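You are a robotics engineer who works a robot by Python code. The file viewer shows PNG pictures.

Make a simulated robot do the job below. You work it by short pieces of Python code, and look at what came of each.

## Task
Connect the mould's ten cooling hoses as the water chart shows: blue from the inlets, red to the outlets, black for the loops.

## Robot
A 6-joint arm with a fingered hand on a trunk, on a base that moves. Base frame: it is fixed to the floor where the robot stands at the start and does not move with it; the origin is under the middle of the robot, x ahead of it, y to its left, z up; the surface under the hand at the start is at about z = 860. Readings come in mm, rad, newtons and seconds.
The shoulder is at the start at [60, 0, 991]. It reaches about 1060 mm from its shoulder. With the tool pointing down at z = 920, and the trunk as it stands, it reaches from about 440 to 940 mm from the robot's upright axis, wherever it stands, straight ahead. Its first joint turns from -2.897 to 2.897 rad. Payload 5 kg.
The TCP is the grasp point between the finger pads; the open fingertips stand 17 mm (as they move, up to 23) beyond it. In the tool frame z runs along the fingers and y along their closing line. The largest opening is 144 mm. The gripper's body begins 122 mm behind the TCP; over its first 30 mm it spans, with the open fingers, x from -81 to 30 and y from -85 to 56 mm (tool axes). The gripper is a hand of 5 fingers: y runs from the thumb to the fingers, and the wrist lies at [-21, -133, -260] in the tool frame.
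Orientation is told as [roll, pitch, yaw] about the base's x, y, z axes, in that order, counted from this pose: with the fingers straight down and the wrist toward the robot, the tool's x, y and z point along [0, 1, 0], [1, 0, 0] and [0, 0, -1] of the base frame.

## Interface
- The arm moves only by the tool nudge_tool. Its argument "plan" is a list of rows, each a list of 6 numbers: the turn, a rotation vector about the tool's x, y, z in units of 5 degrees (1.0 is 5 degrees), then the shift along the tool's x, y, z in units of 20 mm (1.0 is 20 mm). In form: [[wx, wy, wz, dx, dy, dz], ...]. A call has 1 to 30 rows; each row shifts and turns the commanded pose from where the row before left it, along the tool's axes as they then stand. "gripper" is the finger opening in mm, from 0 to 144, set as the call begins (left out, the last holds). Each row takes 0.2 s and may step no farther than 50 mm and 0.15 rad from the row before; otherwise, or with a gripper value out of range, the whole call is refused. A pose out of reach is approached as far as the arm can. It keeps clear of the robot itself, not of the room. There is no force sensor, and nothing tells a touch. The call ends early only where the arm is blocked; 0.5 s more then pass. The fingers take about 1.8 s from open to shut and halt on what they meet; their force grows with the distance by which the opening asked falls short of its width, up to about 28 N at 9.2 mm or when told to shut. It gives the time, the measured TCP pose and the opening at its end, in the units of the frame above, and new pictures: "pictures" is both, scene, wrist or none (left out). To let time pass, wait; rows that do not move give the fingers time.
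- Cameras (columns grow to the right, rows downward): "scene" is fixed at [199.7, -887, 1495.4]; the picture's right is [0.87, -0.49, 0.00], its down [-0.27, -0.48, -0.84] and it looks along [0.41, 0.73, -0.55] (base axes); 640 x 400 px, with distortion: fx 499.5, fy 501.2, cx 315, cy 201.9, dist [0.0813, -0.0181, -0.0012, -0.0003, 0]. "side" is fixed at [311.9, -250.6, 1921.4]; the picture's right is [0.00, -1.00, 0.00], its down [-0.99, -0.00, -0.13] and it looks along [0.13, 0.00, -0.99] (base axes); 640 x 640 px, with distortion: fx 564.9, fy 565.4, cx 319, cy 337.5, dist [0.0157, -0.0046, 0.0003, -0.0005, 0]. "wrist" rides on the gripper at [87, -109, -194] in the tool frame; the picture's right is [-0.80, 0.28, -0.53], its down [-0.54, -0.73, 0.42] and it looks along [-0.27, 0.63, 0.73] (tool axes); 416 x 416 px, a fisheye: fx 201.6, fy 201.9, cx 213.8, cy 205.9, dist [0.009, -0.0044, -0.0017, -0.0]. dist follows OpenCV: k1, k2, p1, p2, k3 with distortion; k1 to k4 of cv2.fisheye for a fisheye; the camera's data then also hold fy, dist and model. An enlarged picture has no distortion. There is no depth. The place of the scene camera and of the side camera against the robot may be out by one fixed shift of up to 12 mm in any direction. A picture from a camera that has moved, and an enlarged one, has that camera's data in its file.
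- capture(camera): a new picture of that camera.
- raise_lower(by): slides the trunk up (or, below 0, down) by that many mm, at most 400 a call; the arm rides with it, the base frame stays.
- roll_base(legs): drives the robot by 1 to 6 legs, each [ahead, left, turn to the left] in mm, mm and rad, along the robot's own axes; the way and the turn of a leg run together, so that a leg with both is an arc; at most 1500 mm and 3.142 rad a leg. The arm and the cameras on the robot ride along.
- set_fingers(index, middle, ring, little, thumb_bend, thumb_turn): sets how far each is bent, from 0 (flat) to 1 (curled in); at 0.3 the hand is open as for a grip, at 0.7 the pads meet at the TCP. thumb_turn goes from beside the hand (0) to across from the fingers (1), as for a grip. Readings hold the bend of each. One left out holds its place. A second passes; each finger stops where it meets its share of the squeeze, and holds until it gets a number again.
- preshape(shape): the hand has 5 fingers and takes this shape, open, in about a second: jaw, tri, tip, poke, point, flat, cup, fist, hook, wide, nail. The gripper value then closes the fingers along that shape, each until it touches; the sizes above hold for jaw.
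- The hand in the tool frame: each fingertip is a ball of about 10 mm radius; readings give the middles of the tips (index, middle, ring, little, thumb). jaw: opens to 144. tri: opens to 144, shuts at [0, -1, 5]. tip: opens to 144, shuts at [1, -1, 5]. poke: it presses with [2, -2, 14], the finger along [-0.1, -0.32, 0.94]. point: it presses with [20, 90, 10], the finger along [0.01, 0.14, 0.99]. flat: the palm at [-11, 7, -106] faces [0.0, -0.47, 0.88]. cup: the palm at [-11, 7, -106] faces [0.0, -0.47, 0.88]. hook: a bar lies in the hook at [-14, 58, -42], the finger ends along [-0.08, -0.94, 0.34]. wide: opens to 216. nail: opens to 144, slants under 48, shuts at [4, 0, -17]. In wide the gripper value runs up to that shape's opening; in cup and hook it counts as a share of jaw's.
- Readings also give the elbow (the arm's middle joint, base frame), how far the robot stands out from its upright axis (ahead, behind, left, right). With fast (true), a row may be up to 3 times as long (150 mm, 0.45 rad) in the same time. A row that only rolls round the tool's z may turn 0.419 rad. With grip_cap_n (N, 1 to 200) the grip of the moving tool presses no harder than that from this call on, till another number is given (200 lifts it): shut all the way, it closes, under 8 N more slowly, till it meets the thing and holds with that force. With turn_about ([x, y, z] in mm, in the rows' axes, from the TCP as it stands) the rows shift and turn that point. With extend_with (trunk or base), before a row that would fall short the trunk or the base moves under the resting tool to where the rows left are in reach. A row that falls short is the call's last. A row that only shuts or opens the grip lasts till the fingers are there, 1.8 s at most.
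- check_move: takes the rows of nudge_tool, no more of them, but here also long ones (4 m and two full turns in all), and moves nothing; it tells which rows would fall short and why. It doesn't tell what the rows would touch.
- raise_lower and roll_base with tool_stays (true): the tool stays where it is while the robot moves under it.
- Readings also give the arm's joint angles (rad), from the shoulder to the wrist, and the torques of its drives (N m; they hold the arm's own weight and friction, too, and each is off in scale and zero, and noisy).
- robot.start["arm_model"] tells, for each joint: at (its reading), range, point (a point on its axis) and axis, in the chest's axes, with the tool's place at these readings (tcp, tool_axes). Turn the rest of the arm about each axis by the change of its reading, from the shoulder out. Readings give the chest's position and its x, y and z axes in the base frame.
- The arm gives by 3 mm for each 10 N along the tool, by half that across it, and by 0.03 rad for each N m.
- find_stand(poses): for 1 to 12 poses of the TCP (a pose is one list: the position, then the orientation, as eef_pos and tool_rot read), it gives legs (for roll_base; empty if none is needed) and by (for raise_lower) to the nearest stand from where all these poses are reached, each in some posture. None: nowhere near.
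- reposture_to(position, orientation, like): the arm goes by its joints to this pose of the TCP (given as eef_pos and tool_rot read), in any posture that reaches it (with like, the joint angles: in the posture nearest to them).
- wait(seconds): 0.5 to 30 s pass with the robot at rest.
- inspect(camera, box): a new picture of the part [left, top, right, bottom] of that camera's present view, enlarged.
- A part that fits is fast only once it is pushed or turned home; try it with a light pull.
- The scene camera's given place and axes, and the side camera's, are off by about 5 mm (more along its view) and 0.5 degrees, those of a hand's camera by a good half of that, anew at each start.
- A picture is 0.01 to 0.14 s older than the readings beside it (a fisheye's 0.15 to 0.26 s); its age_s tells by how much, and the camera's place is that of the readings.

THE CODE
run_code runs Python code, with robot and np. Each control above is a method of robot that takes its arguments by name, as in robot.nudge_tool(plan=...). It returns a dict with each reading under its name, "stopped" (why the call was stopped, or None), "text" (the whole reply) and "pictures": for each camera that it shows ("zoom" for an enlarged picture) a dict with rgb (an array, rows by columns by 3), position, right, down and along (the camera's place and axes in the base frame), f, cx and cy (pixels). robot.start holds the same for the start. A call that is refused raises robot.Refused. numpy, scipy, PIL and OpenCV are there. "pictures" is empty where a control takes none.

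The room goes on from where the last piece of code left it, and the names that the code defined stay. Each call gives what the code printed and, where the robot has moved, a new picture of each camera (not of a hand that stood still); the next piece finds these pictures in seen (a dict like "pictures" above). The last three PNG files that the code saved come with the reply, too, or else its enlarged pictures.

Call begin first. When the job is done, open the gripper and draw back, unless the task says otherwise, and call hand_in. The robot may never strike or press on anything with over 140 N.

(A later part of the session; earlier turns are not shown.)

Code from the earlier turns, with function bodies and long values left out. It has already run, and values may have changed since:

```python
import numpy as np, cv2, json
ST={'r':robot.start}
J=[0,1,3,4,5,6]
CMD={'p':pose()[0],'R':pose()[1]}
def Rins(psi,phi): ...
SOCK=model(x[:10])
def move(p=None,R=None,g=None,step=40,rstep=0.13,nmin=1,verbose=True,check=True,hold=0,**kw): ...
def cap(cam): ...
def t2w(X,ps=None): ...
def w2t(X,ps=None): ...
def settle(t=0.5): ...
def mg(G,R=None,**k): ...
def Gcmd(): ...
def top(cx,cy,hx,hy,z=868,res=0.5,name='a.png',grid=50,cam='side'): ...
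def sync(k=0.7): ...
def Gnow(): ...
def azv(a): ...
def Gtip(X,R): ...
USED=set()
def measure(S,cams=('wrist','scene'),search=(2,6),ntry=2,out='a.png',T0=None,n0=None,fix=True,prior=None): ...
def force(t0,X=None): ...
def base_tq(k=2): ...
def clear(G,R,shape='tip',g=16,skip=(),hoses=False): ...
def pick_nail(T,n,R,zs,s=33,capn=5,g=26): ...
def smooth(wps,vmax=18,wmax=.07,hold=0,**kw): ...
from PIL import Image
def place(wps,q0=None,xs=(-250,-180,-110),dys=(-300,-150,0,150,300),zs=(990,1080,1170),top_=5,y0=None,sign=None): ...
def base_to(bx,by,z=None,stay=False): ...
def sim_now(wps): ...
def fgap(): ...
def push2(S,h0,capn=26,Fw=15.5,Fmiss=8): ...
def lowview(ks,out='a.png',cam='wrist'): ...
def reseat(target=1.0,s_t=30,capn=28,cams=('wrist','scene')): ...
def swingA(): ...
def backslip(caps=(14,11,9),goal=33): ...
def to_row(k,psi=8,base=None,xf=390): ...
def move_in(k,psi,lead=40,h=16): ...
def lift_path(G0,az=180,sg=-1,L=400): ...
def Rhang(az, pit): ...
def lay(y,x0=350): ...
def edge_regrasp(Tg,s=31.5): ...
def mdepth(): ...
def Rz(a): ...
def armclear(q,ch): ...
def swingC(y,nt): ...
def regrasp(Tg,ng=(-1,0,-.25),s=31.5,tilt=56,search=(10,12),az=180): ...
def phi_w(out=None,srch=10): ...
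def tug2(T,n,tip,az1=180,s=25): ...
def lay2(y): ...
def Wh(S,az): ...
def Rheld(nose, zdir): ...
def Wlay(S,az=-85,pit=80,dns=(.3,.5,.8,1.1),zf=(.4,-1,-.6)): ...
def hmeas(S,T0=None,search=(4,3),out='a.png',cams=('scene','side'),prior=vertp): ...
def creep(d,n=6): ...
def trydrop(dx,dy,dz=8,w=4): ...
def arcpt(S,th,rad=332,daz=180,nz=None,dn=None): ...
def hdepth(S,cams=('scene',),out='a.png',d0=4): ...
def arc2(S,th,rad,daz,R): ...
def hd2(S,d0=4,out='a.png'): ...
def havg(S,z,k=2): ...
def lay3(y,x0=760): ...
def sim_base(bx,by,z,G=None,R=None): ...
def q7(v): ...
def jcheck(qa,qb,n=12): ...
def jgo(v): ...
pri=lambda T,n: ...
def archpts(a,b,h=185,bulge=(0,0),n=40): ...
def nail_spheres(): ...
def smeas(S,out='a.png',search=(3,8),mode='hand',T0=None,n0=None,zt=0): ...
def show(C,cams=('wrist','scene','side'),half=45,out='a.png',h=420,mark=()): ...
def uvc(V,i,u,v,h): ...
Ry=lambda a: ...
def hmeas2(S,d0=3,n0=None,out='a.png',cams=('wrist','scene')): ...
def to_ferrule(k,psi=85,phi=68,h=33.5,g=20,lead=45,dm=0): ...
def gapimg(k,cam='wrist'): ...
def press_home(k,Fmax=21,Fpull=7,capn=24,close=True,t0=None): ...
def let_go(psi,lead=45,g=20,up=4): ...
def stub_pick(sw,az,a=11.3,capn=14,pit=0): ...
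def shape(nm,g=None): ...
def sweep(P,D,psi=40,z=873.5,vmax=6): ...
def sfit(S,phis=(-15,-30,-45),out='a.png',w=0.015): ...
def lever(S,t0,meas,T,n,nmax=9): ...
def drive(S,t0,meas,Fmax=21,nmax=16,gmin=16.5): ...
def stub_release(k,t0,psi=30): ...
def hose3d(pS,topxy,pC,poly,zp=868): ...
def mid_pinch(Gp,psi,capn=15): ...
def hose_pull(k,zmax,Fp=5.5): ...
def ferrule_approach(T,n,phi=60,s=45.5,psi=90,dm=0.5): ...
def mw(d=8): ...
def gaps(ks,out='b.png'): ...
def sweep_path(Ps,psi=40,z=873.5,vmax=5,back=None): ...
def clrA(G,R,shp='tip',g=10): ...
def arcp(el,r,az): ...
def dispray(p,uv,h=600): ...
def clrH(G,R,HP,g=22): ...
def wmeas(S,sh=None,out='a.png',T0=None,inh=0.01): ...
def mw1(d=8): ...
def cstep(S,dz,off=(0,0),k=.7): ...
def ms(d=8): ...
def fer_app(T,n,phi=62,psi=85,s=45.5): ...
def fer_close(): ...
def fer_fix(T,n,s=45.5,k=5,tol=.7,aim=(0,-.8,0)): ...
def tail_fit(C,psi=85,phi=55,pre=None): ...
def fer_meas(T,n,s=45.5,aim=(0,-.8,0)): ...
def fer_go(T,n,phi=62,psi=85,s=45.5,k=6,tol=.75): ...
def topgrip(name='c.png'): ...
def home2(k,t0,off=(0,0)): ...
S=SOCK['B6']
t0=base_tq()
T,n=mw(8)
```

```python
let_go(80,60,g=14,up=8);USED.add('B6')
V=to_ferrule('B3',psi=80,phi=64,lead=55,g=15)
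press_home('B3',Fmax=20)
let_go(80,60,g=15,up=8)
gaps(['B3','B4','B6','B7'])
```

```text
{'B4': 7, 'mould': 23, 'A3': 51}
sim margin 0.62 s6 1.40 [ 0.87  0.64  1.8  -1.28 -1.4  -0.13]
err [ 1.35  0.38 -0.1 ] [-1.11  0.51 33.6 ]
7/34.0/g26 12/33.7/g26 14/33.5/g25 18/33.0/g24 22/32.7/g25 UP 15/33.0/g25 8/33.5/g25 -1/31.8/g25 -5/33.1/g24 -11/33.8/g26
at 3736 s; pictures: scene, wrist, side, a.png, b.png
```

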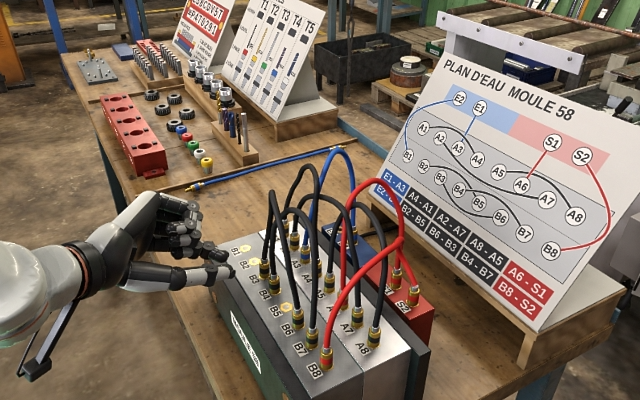

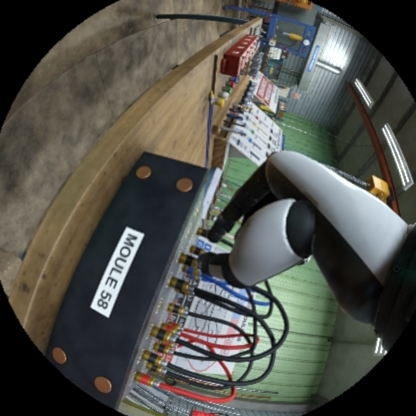

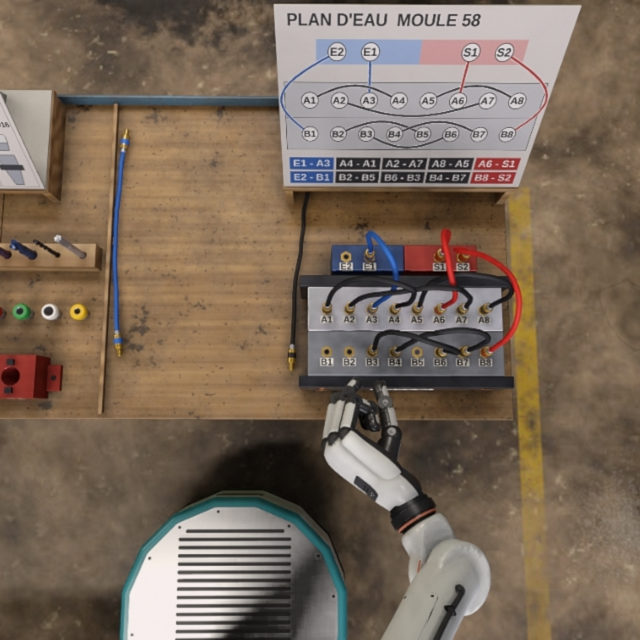

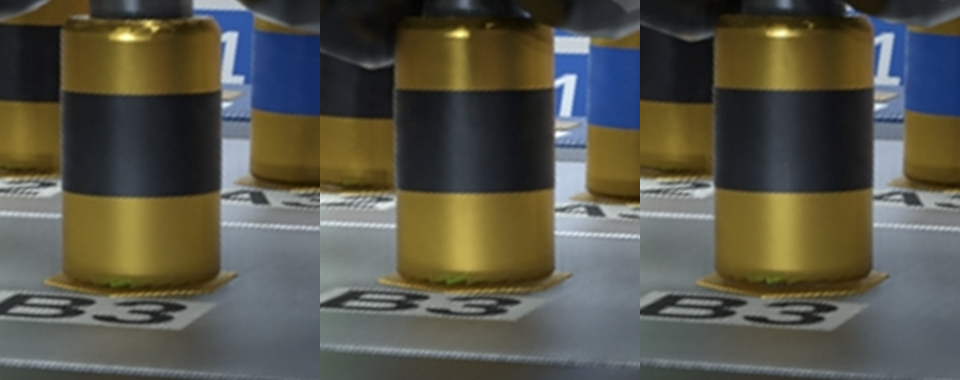

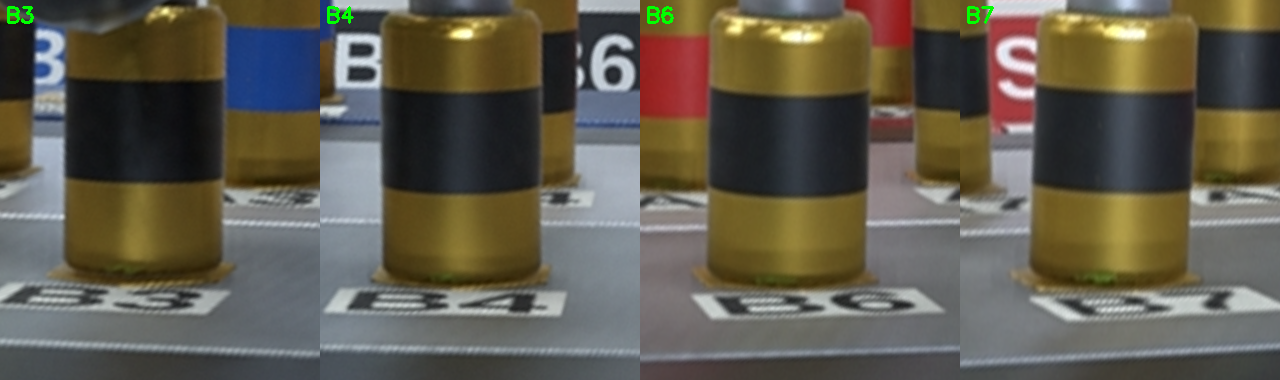

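```python
W=[(np.array([310,-320,1080.]),Rins(76,45)),(np.array([290,-180,1160.]),Rins(50,5))];assert sim_now(W);smooth(W,vmax=28,wmax=.08)
base_to(-50,-20,1140);shape('poke')
W=[(np.array([560,-20,1080.]),Rins(30,0))];assert sim_now(W);smooth(W,vmax=28,wmax=.08)
pS=top(600,-200,230,130,res=.5)
for x_ in (635,650):
  for ps in (-20,-5,10):
    for ph in (0,15):
        G=np.array([x_,-246,865.]);R=Rins(ps,ph);print(x_,ps,ph,{k:v for k,v in clear(G,R,'tip',10).items() if k!='table'},clrA(G,R))
```

```text
sim margin 0.45 s6 1.29 [ 0.59  0.05  1.85 -2.05 -1.39  1.79]
base [-53.7, -20.2, 0.003] None [0.599, 0.045, 0.0, 1.859, -2.042, -1.389, 1.775]
chest [-46.7, -19.6, 1137.9] G [ 479.21 -175.33 1127.26] q [ 0.6   0.05  1.86 -2.04 -1.39  1.77]
sim margin 0.43 s6 0.85 [ 0.19  0.07  1.93 -2.29 -0.85  2.26]
635 -20 0 {'manifold': -4, 'stand': 16} {'A1': (-4, 159), 'E1': (26, 58), 'A2': (31, 159)}
635 -20 15 {'stand': 7, 'chart': 8} {'A1': (64, 156), 'E1': (70, 67), 'A2': (100, 138)}
635 -5 0 {'manifold': 9, 'mould': 15} {'A1': (-32, 168), 'A2': (-2, 168), 'E1': (28, 58)}
635 -5 15 {'stand': 13, 'chart': 13} {'A1': (31, 165), 'A2': (67, 156), 'E1': (68, 67)}
635 10 0 {'manifold': 7, 'mould': 15} {'A2': (-26, 168), 'A1': (-26, 168), 'A3': (4, 168)}
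635 10 15 {'mould': 9, 'stand': 20} {'A1': (-5, 165), 'A2': (32, 165), 'E1': (66, 67)}
650 -20 0 {'stand': 2, 'chart': 3} {'A1': (1, 168), 'E1': (34, 58), 'A2': (35, 168)}
650 -20 15 {'stand': -7, 'chart': -7} {'A1': (71, 156), 'E1': (77, 67), 'A2': (105, 156)}
650 -5 0 {'stand': 2, 'chart': 2} {'A1': (-23, 168), 'A2': (3, 168), 'E1': (38, 58)}
650 -5 15 {'stand': -2, 'chart': -2} {'A1': (35, 165), 'A2': (71, 165), 'E1': (75, 67)}
650 10 0 {'stand': 2, 'chart': 2} {'A2': (-15, 168), 'A1': (-15, 168), 'A3': (10, 168)}
650 10 15 {'stand': 6, 'chart': 6} {'A1': (-1, 165), 'A2': (35, 165), 'A3': (72, 165)}
at 3749 s; pictures: scene, wrist, side, a.png
```

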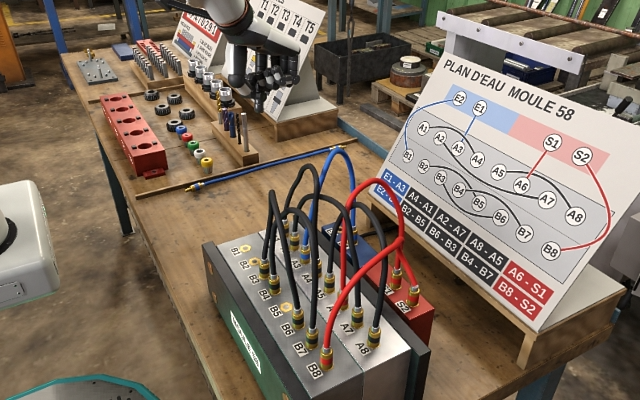

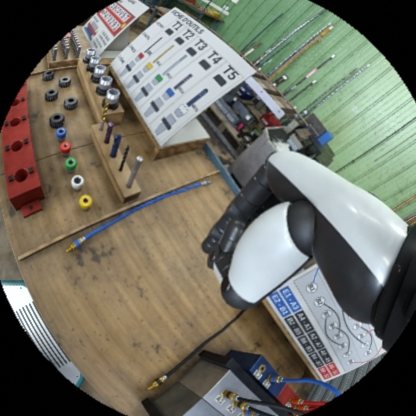

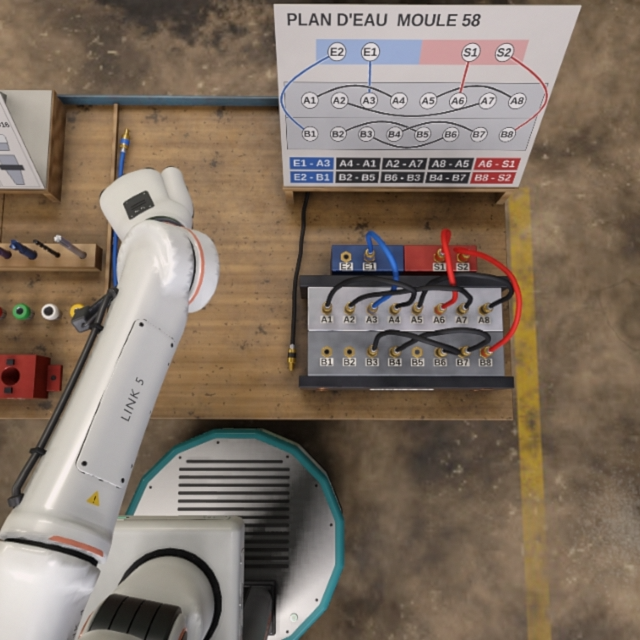

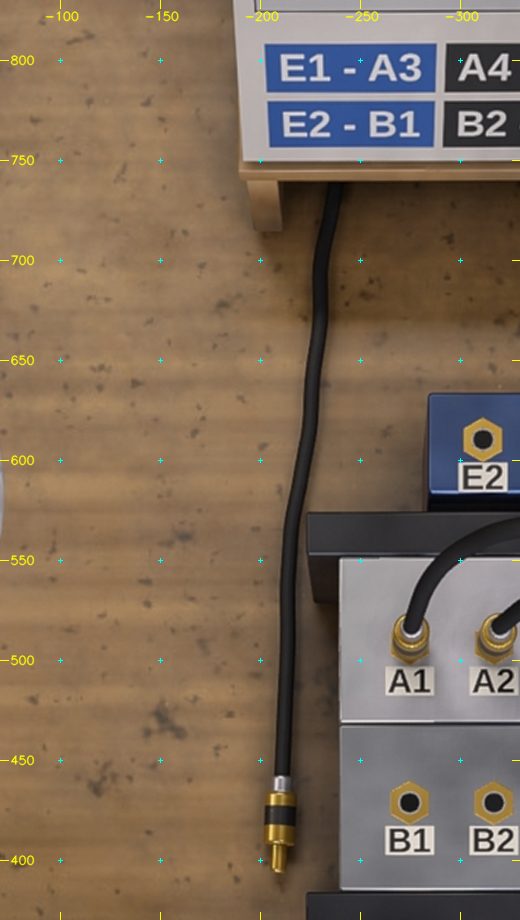

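```python
for x_,ps,ph in ((632,0,20),(632,-3,24),(630,3,28),(634,2,22)):
    G=np.array([x_,-245,865.]);R=Rins(ps,ph);print(x_,ps,ph,clear(G,R,'tip',10),clrA(G,R))
R=Rins(0,22);W=[(np.array([630,-150,1000.]),R),(np.array([632,-225,930.]),R),(np.array([632,-245,880.]),R),(np.array([632,-245,863.]),R),(np.array([610,-170,863.]),R)]
print([clear(*w,'tip',10) for w in W]);print(sim_now(W))
res=place(W,xs=(-200,-130,-50),dys=(-100,0,100,200),zs=(1080,1140),top_=6)
```

```text
632 0 20 {'table': 1, 'mould': 17, 'stand': 17} {'A1': (41, 151), 'A2': (79, 151), 'E1': (81, 68)}
632 -3 24 {'table': 1, 'stand': 14, 'chart': 14} {'A1': (66, 137), 'E1': (91, 0), 'A2': (102, 129)}
630 3 28 {'table': 1, 'mould': 22, 'chart': 23} {'A1': (67, 122), 'E1': (96, -9), 'A2': (104, 114)}
634 2 22 {'table': 1, 'stand': 17, 'chart': 17} {'A1': (46, 148), 'A2': (83, 148), 'E1': (87, 67)}
[{'chart': 92, 'stand': 93, 'mould': 98}, {'chart': 39, 'stand': 40, 'mould': 44}, {'table': 16, 'manifold': 21, 'stand': 21}, {'table': -1, 'stand': 17, 'chart': 17}, {'table': -1, 'chart': 55, 'stand': 55}]
sim margin -1.00 s6 0.00 [ 0.13  0.19  1.93 -2.86 -0.41  3.  ]
False
at 3749 s; pictures: none, as the robot has not moved
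```

```python
print(np.array(ST['r']['joint angles'])[J])
for ps,ph,x_ in ((0,22,632),(10,25,636),(18,28,642)):
    R=Rins(ps,ph);W=[(np.array([600,-100,1050.]),Rins(30,10)),(np.array([x_,-150,1000.]),R),(np.array([x_,-225,930.]),R),(np.array([x_,-245,880.]),R),(np.array([x_,-245,863.]),R),(np.array([610,-170,863.]),R)]
    print(ps,ph,clear(*W[4],'tip',10),clrA(*W[4]),sim_now(W))
    res=place(W,xs=(-130,-50),dys=(100,200,300,400),zs=(990,1140),top_=3)
```

```text
[ 0.19  0.07  1.92 -2.29 -0.86  2.26]
sim margin -1.00 s6 0.00 [ 0.16  0.21  1.92 -2.86 -0.37  2.91]
0 22 {'table': -1, 'stand': 17, 'chart': 17} {'A1': (50, 146), 'E1': (87, 65), 'A2': (88, 138)} False
  0.16 base(-50,300,1140) m0.16 s6 0.23 [ 0.76  0.62  1.24 -2.13 -1.21  1.84] [ 0.69  0.77  1.52 -2.21 -0.23  1.57]
  0.12 base(-50,300,990) m0.12 s6 0.49 [ 0.76  0.61  0.89 -2.09 -1.57  2.21] [ 0.69  0.56  1.45 -2.64 -0.49  2.16]
  0.02 base(-130,300,1140) m0.02 s6 0.32 [ 0.68  0.85  0.87 -2.17 -1.29  2.04] [ 0.61  0.94  1.22 -2.68 -0.32  2.15]
sim margin -1.00 s6 0.00 [ 0.17  0.2   1.95 -2.86 -0.32  2.58]
10 25 {'table': -1, 'mould': 13, 'stand': 21} {'A1': (39, 142), 'A2': (77, 142), 'E1': (93, 65)} False
  0.39 base(-50,300,1140) m0.42 s6 0.33 [ 0.76  0.62  1.24 -2.13 -1.21  1.84] [ 0.72  0.77  1.54 -1.89 -0.33  1.12]
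  0.29 base(-50,300,990) m0.29 s6 0.53 [ 0.76  0.61  0.89 -2.09 -1.57  2.21] [ 0.72  0.56  1.48 -2.39 -0.53  1.77]
  0.24 base(-130,300,1140) m0.24 s6 0.36 [ 0.68  0.85  0.87 -2.17 -1.29  2.04] [ 0.64  0.93  1.24 -2.31 -0.36  1.63]
sim margin -1.00 s6 0.00 [ 0.15  0.25  1.92 -2.86 -0.22  2.91]
18 28 {'table': -1, 'mould': 10, 'stand': 21} {'A1': (31, 145), 'A2': (69, 145), 'E1': (99, 64)} False
  0.50 base(-50,300,1140) m0.61 s6 0.42 [ 0.76  0.62  1.24 -2.13 -1.21  1.84] [ 0.74  0.77  1.55 -1.73 -0.42  0.86]
  0.42 base(-50,300,990) m0.42 s6 0.58 [ 0.76  0.61  0.89 -2.09 -1.57  2.21] [ 0.74  0.55  1.5  -2.21 -0.58  1.48]
  0.41 base(-130,300,1140) m0.41 s6 0.41 [ 0.68  0.85  0.87 -2.17 -1.29  2.04] [ 0.66  0.92  1.27 -2.07 -0.41  1.28]
at 3749 s; pictures: none, as the robot has not moved
```

```python
W=[(np.array([600,-330,1300.]),Rins(40,0))]
print(sim_base(-55,290,1100))
base_to(-55,290,1100,stay=True)
R=Rins(12,25);x_=637
W=[(np.array([600,-100,1050.]),Rins(30,10)),(np.array([x_,-150,1000.]),R),(np.array([x_,-225,930.]),R),(np.array([x_,-246,895.]),R)]
assert sim_now(W+[(np.array([x_,-246,863.]),R),(np.array([610,-150,863.]),R)]);print(clear(np.array([x_,-246,863.]),R,'tip',10))
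smooth(W,vmax=18,wmax=.06);settle();sync();print(t2w(ST['r']['fingertips'][0]))
V=show([637,-235,880],cams=('wrist','side'),half=70,h=500,out='b.png')
```

```text
base sim margin 0.49 s6 0.86 [ 0.71  0.46  1.31 -2.08 -1.44  2.12]
True
base [-47.1, 285.7, 0.003] None [0.723, 0.459, 0.0, 1.408, -2.08, -1.351, 2.023]
chest [-46.1, 288.9, 1103.4] G [ 559.31  -16.97 1121.74] q [ 0.72  0.44  1.35 -2.07 -1.43  2.1 ]
sim margin 0.41 s6 0.34 [ 0.69  0.66  1.63 -1.95 -0.34  1.19]
{'table': -1, 'mould': 11, 'stand': 21}
[ 637.48 -240.61  902.75]
at 3764 s; pictures: scene, wrist, side, b.png
```

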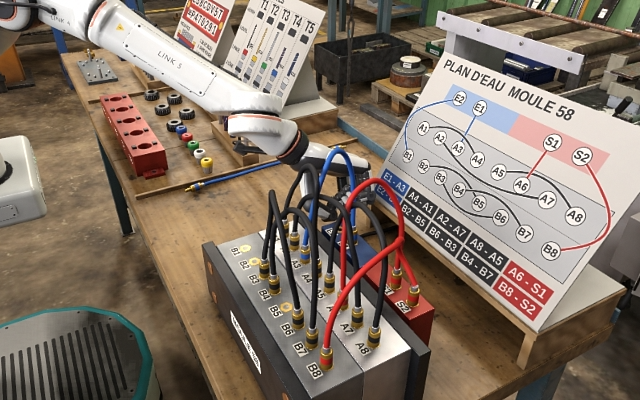

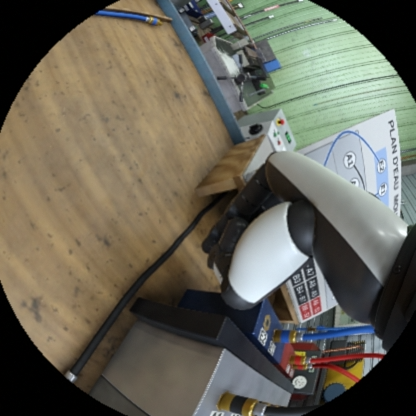

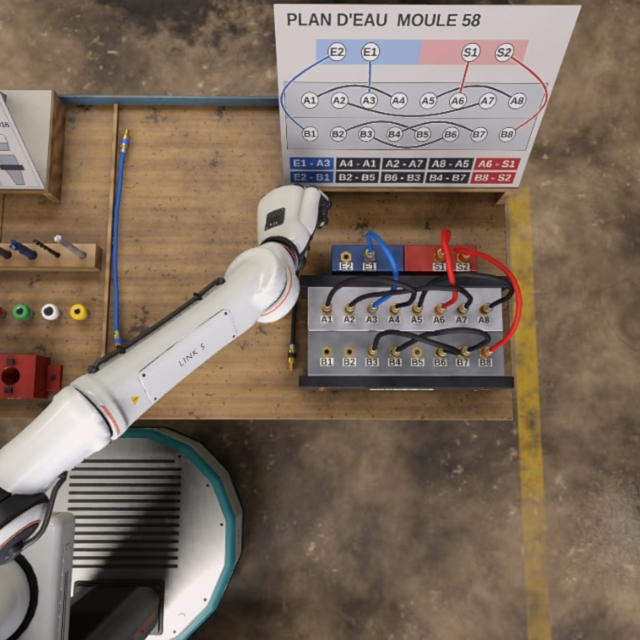

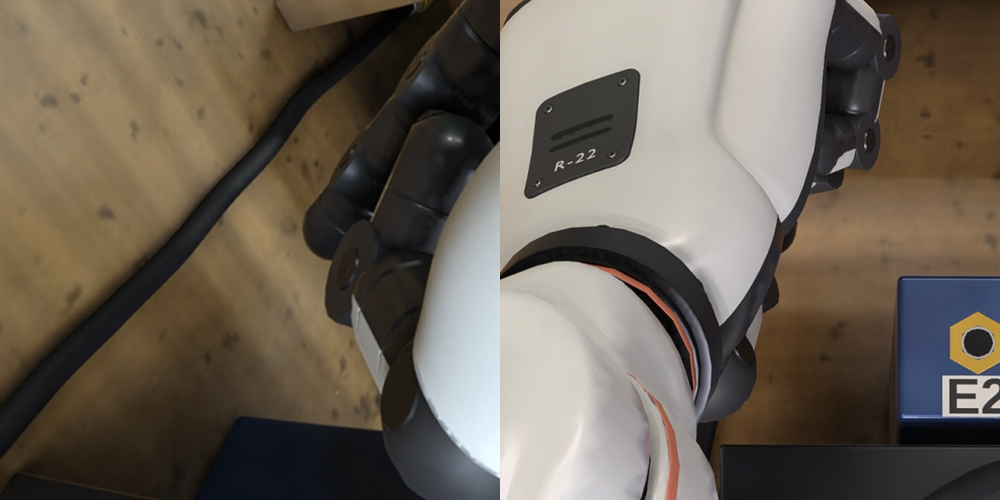

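```python
t0=base_tq();d=np.array([637,-244,873.2])-t2w(ST['r']['fingertips'][0])
mg(Gcmd()+d*[1,1,0]+[0,0,d[2]*.6],verbose=False,step=5,hold=1);print(np.round(force(t0,Gnow()),1))
mg(Gcmd()+np.array([637,-244,873.2])-t2w(ST['r']['fingertips'][0]),verbose=False,step=3,hold=1);print(t2w(ST['r']['fingertips'][0]),np.round(force(t0,Gnow()),1))
G0=Gcmd();W=[(G0+[-2,40,0],None),(G0+[-22,75,0],None),(G0+[-45,100,0],None)];print([clear(w[0],CMD['R'],'tip',10) for w in W]);assert sim_now([(w[0],CMD['R']) for w in W])
for w in W: smooth([w],vmax=5);print(t2w(ST['r']['fingertips'][0]),np.round(force(t0,Gnow()),1))
mg(Gcmd()+[2,-4,70],verbose=False,step=15)
W=[(np.array([560,40,1080.]),Rins(35,5))];assert sim_now(W);smooth(W,vmax=25,wmax=.08);settle()
pS=top(600,-150,230,150,res=.5)
```

```text
[ 0.8 -0.3 -1.1]
[ 637.48 -243.59  872.35] [ 1.7 -1.  -1.4]
[{'table': 0, 'chart': 28, 'stand': 28}, {'table': 0, 'chart': 54, 'stand': 54}, {'table': 0, 'mould': 64, 'chart': 84}]
sim margin 0.72 s6 0.35 [ 0.71  0.62  1.69 -1.86 -0.35  1.09]
[ 635.48 -204.6   874.35] [ 2.1 -1.4  2. ]
[ 615.12 -168.88  873.82] [ 1.4 -1.6  3.1]
[ 591.52 -143.68  874.42] [ 0.3 -2.1  5.3]
sim margin 0.63 s6 0.65 [ 0.63  0.29  1.56 -2.12 -1.28  1.96]
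at 3782 s; pictures: scene, wrist, side, a.png
```

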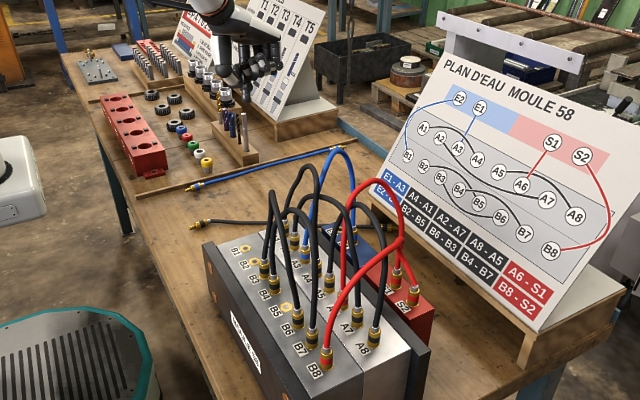

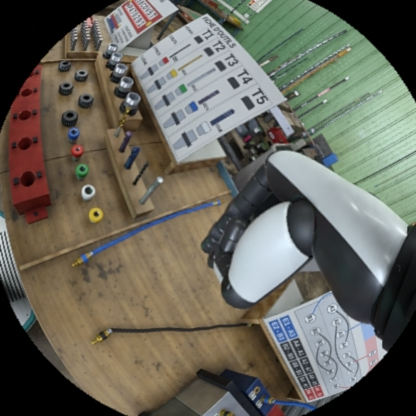

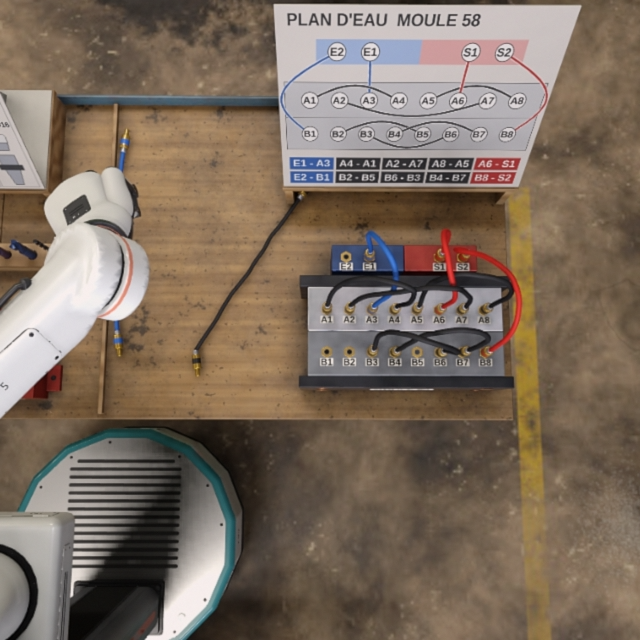

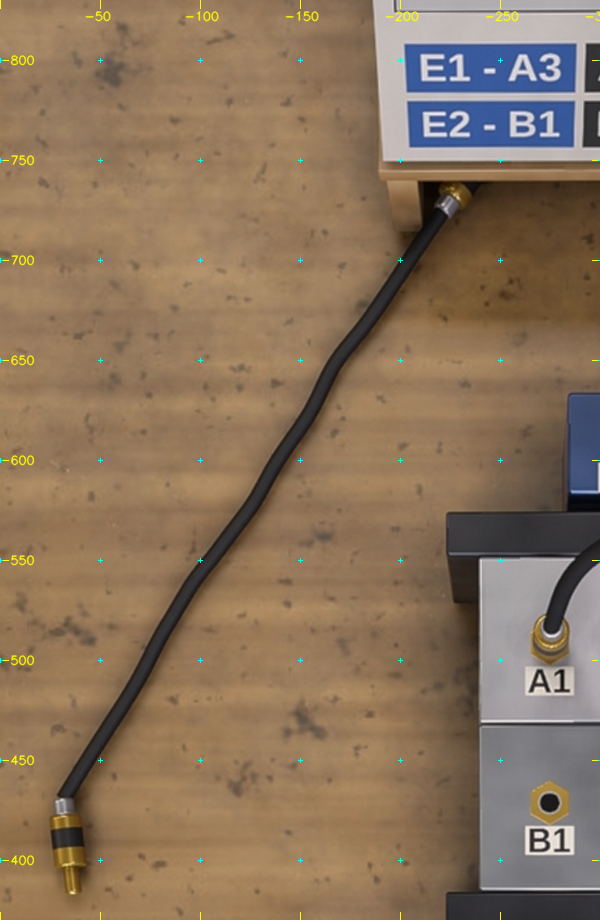

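```python
base_to(-50,0,1140,stay=True);shape('nail',22)
P=np.array([627,-155.5,868.])
for az,pit in ((-36,12),(-45,12),(-45,16)):
    R=Rhang(az,pit);print(az,pit,clear(P,R,'tip',24),clrA(P,R),sim_now([(P+[-10,0,110],R),(P,R),(P+[-50,35,10],R)]))
pS=top(650,-170,60,60,res=.2,grid=20,z=865)
```

```text
base [-51.4, 2.5, -0.004] None [0.075, 0.047, 0.0, 1.944, -2.384, -0.773, 2.267]
chest [-50.7, 2.3, 1137.9] G [ 556.46   48.25 1119.77] q [ 0.07  0.05  1.94 -2.38 -0.78  2.27]
sim margin 0.55 s6 0.78 [ 0.43  0.57  1.88 -1.83 -0.78  1.  ]
-36 12 {'table': -26, 'mould': 21, 'stand': 31} {'A1': (-14, 140), 'A2': (14, 140), 'A3': (49, 140)} True
sim margin 0.54 s6 0.65 [ 0.41  0.54  1.95 -1.75 -0.65  1.  ]
-45 12 {'table': -26, 'mould': 25, 'stand': 30} {'A1': (-11, 140), 'A2': (24, 140), 'A3': (61, 140)} True
sim margin 0.53 s6 0.59 [ 0.39  0.51  2.   -1.64 -0.59  0.82]
-45 16 {'table': -25, 'mould': 28, 'stand': 34} {'A1': (-4, 137), 'A2': (33, 137), 'A3': (71, 137)} True
at 3796 s; pictures: scene, wrist, side, a.png
```

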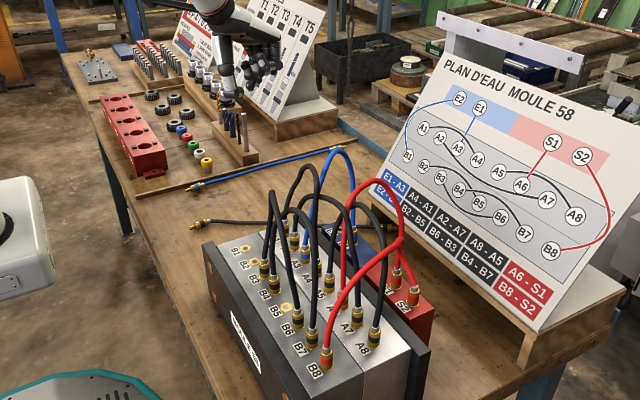

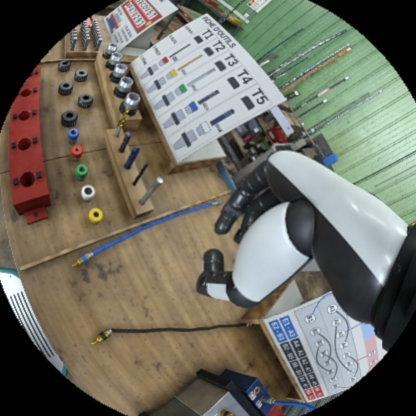

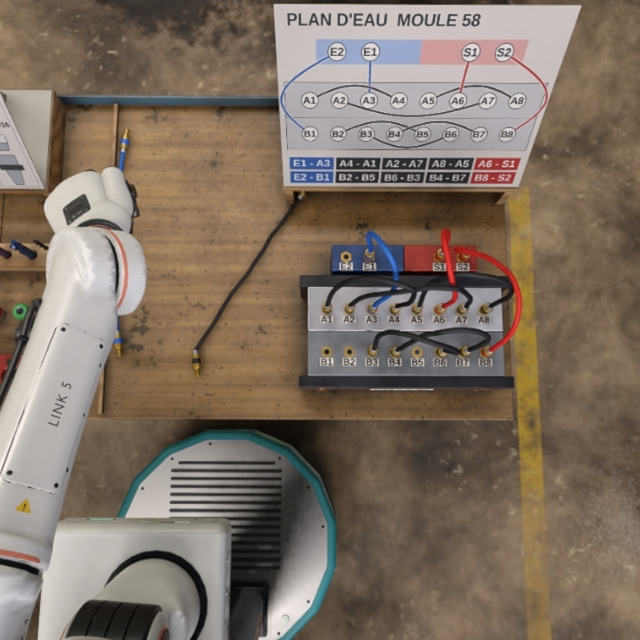

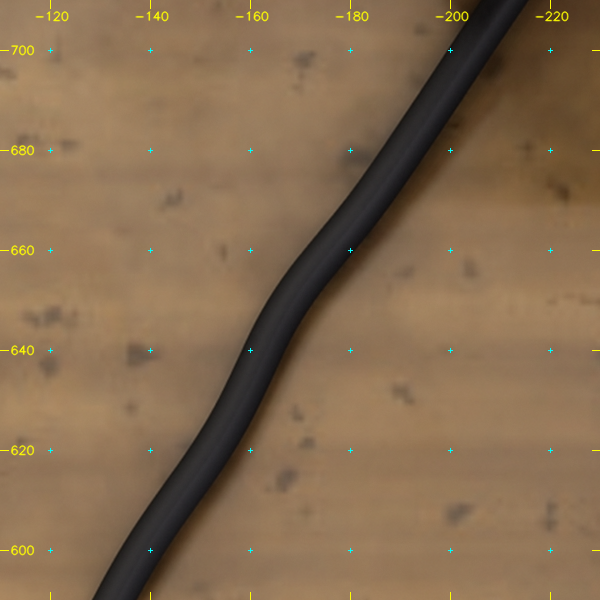

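```python
P=np.array([612,-145.7,868.]);az=-42;R=Rhang(az,15);n=azv(az);print(clear(P,R,'tip',24),clrA(P,R))
W=[(P+[-20,20,110],R),(P+[0,0,40],R)];assert sim_now(W+[(P,R),(P+[-60,40,10],R)]);smooth(W,vmax=22,wmax=.08,gripper=22,grip_cap_n=200);settle()
pick_nail(P,n,R,860,s=0,capn=14,g=22);print('gap',fgap());move(g=0,verbose=False,hold=2,grip_cap_n=22)
t0=base_tq()
for i in range(4):
    smooth([(Gcmd()+[-15,8,0],None)],vmax=5);F=force(t0,Gnow());print(np.round(F,1),fgap())
    if np.linalg.norm(F[:2])>6: break
V=show([690,-200,870],cams=('wrist','side'),half=80,h=500,out='b.png')
```

```text
{'table': -25, 'mould': 31, 'A1': 50} {'A1': (-5, 138), 'A2': (33, 138), 'A3': (71, 138)}
sim margin 0.50 s6 0.63 [ 0.4   0.47  2.06 -1.64 -0.63  0.8 ]
down 8.5 [ 612.23 -145.22  871.72] [1.04 0.59 6.37]
closed w 1.0 lifted w 0.2
gap 21.30962223973011
[ 0.8 -0.1  0.2] 21.30962223973011
[-0.1 -0.9  2.3] 21.30962223973011
[ 0.1 -1.8  2.3] 21.30962223973011
[-0.3 -2.   3.8] 21.30962223973011
at 3816 s; pictures: scene, wrist, side, b.png
```

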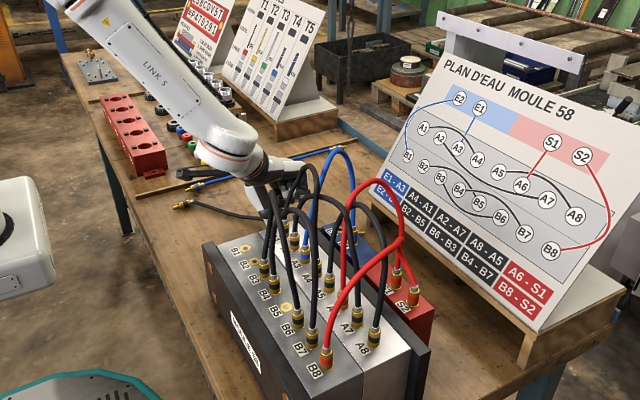

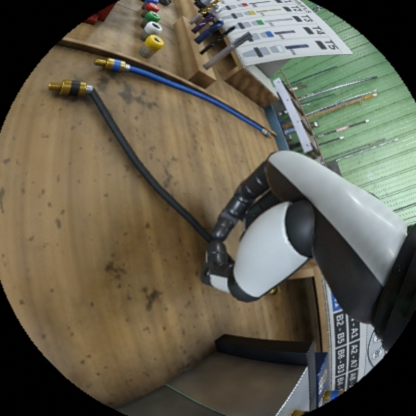

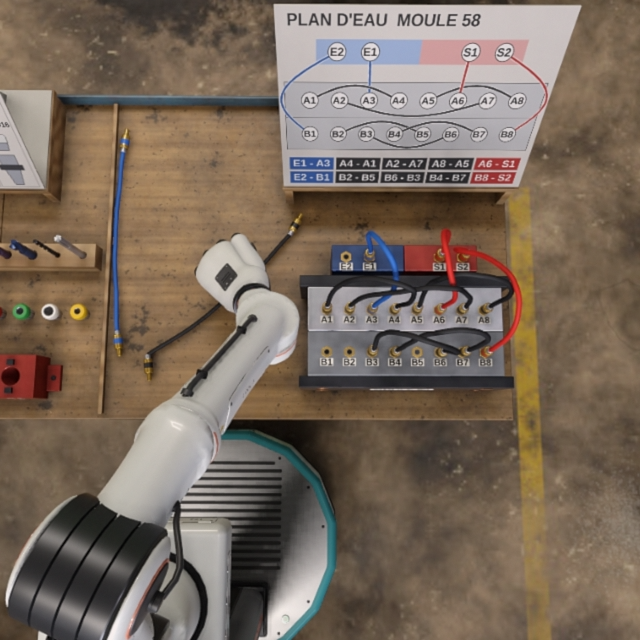

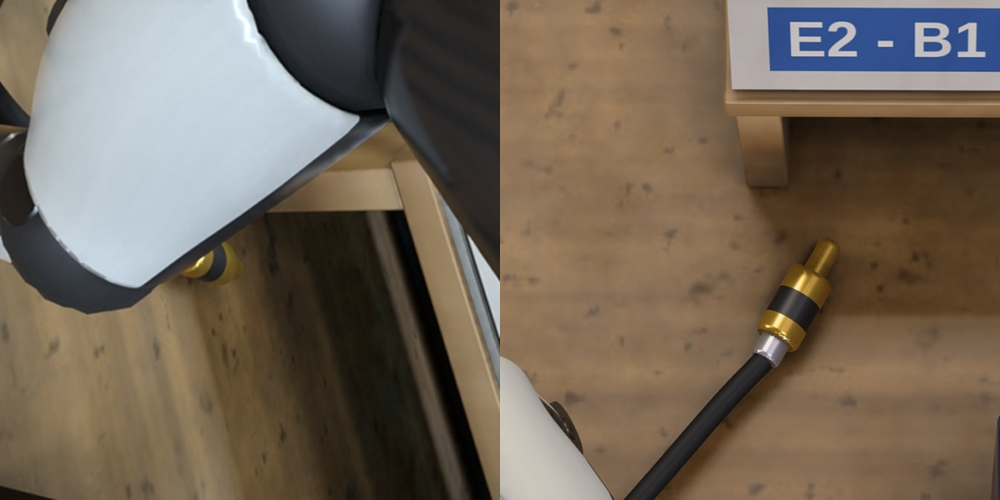

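```python
print(Gcmd())
W=[(np.array([545,-75,890.]),Rhang(-34,12)),(np.array([552,-55,890.]),Rhang(-15,8)),(np.array([560,-45,890.]),Rhang(2,5)),(np.array([560,-45,877.]),Rhang(2,5))]
assert sim_now(W);print([(clear(*w,'tip',10),clrA(*w)) for w in W[2:3]]);smooth(W,vmax=6,wmax=.035);settle(.5)
move(g=22,verbose=False,hold=4,grip_cap_n=200)
W=[(Gcmd()+[0,0,60],None),(np.array([520,70,1080.]),Rins(55,0))];assert sim_now(W);smooth(W,vmax=22,wmax=.08);settle()
pS=top(560,-30,250,180,res=.6)
```

```text
[ 552.47 -113.18  880.  ]
sim margin 0.54 s6 0.75 [ 0.31  0.72  1.61 -2.06 -1.3   1.13]
[({'table': -4, 'mould': 94, 'A1': 105}, {'A1': (65, 163), 'A2': (96, 163), 'E1': (110, 163)})]
sim margin 0.51 s6 1.04 [ 0.12  0.11  1.96 -2.11 -1.04  1.9 ]
at 3829 s; pictures: scene, wrist, side, a.png
```

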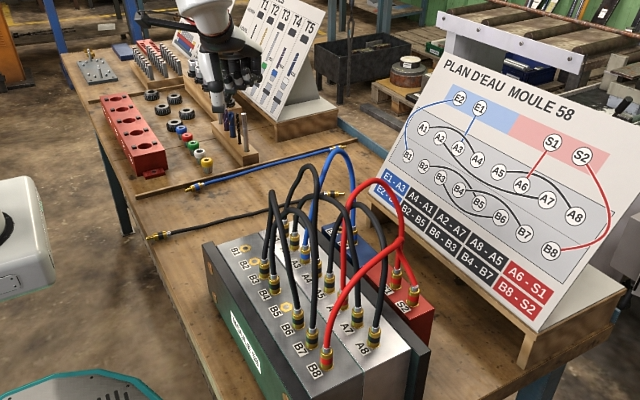

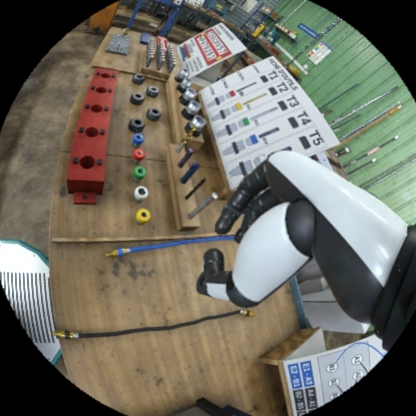

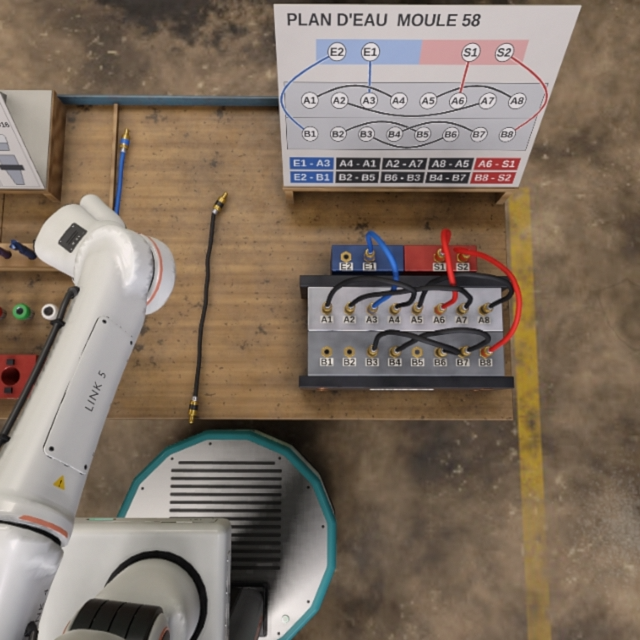

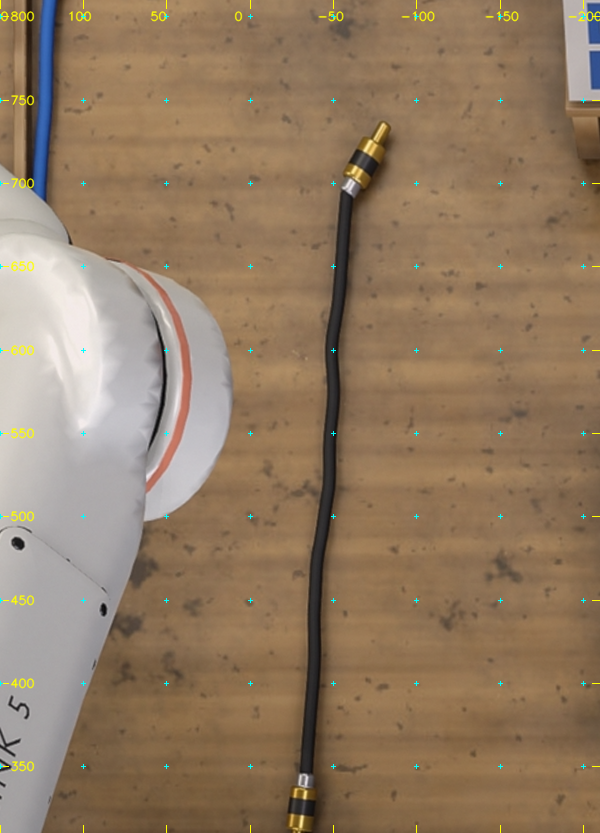

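```python
pS=top(690,-60,60,60,res=.2,grid=20)
```

```text
at 3829 s; pictures: a.png
```

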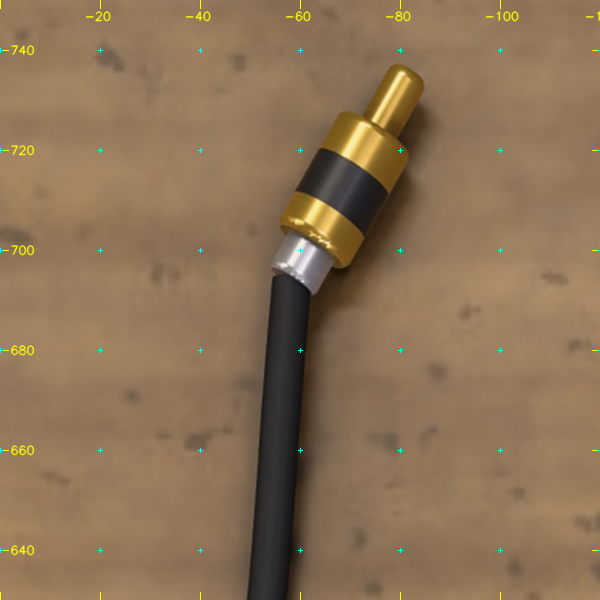

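```python
V=stub_pick((693.6,-58.5),-4.5,pit=6)
```

```text
sim margin 0.74 s6 1.17 [ 0.28  1.01  1.12 -2.03 -1.39  1.39]
[{'table': 84, 'chart': 108, 'stand': 109}, {'table': 14, 'chart': 75, 'stand': 86}]
down 8.5 [682.36 -55.7  870.52] [0.89 1.62 6.07]
closed w 3.6 lifted w 1.4
gap 24.511425907115235
gap 24.511425907115235
at 3846 s; pictures: scene, wrist, side, b.png
```

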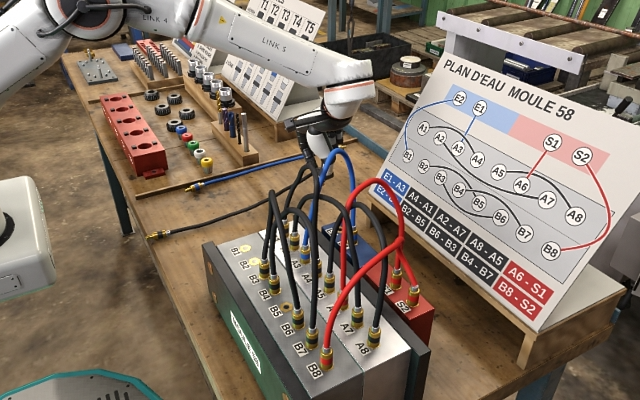

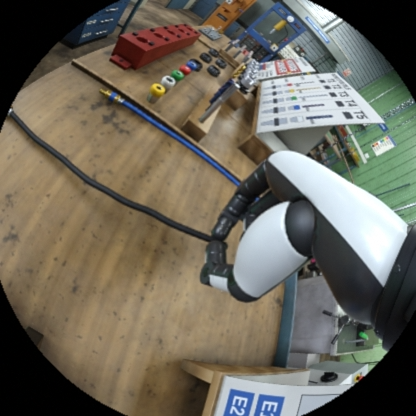

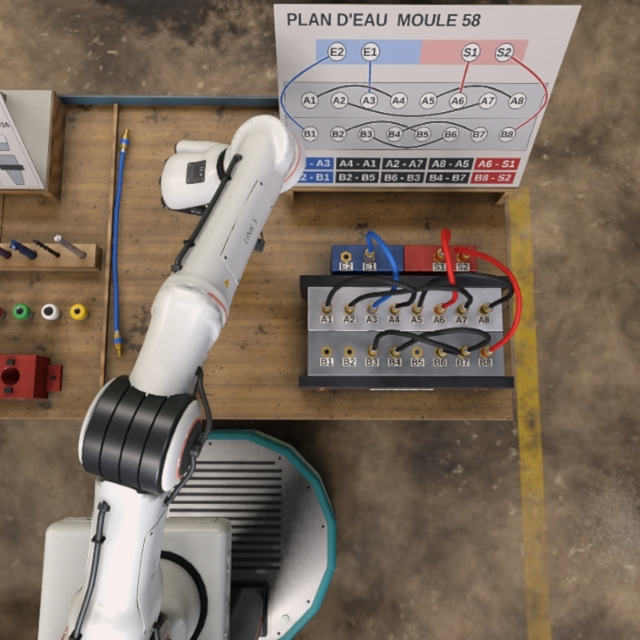

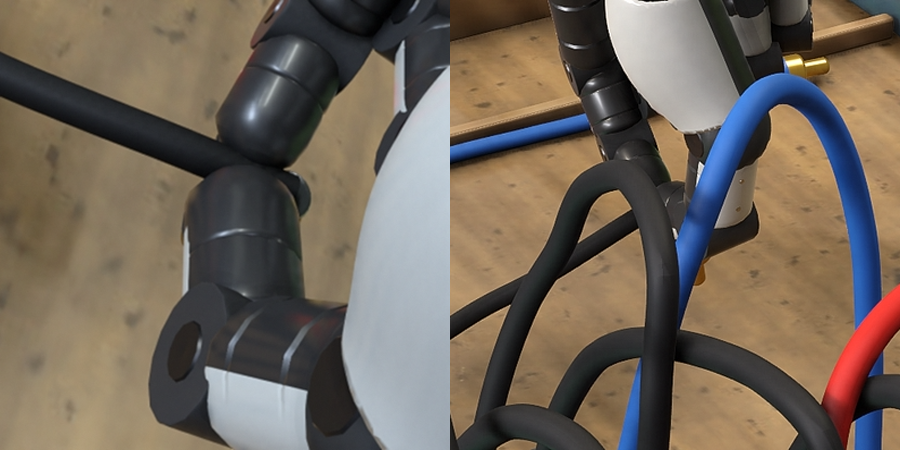

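```python
S=SOCK['B2'];R15=Rins(20,-12);Gs=Gtip(S+[0,20,30],R15)
W=[(np.array([655,-55,1000.]),Rins(82,2)),(np.array([590,-55,1110.]),Rins(68,0)),(np.array([520,-80,1200.]),Rins(45,-4)),(np.array([455,-120,1205.]),R15)]
W2=[(np.array([425,-195,1160.]),R15),(np.array([408,-250,1100.]),R15),(Gs,R15)]
assert sim_now(W+W2+[(Gs-[0,20,45],R15)])
smooth(W,vmax=14,wmax=.05);settle(1);print(fgap());Image.fromarray(cap('scene')['rgb']).save('b.png')
assert fgap()>18.6
smooth(W2,vmax=10,wmax=.05);settle(2)
T,n=sfit(S)
```

```text
sim margin 0.31 s6 1.26 [ 0.94  0.36  1.86 -2.   -1.26  1.82]
23.105410621756977
tip-S [12.8 18.2 34.4] top leans [-0.33  0.19] [0.6] swivel tool [ -4.4   1.4 -20.1] phi -29.8 gap 23.1
at 3864 s; pictures: scene, wrist, side, b.png, a.png
```

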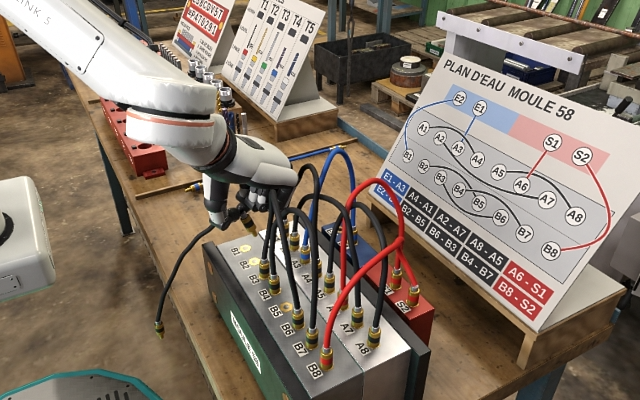

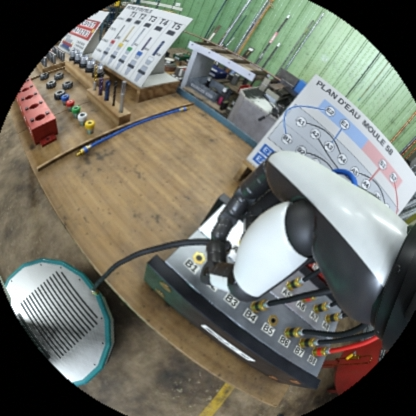

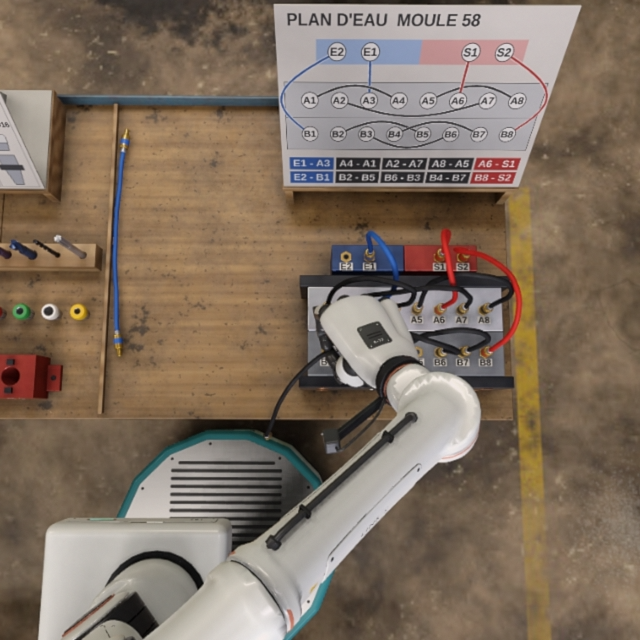

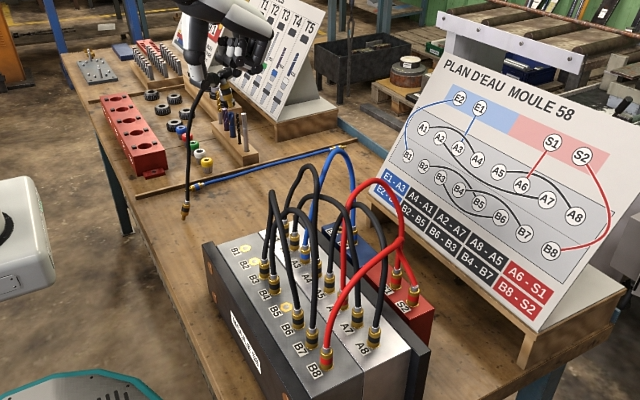

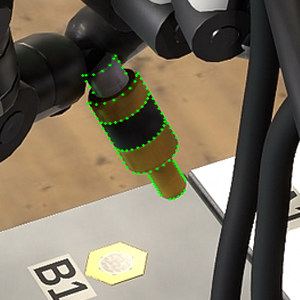

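```python
SW=w2t(T-48*n)
Rn=Rins(20,-16);Gn=Gtip(S+[0,0,10],Rn);print(clear(S+[0,0,28.5]+11.5*azv(120),Rn,'tip',10))
smooth([(Gcmd()+(Gn-Gnow()),Rn)],vmax=4,wmax=.025);settle(1.5)
T,n=sfit(S);SW=w2t(T-48*n)
creep(S+[0,0,3]-T,n=6);settle(1);T,n=smeas(S)
V=show(S+[0,0,18],cams=('wrist','scene'),half=40,h=450,out='b.png');print(Gnow()-S)
```

```text
{'mould': -7, 'B3': 9, 'A3': 14}
tip-S [ 1.1 -1.4 12.3] top leans [-0.32  0.16] [0.64] swivel tool [ -4.3   1.3 -19.8] phi -30.5 gap 23.1
tip-S [-0.   0.7  3.9] top leans [-0.32  0.16] [0.66] swivel tool [ -4.8   1.4 -19.8] phi -30.3 gap 23.1
[-20.3   16.09  47.68]
at 3871 s; pictures: scene, wrist, side, a.png, b.png
```

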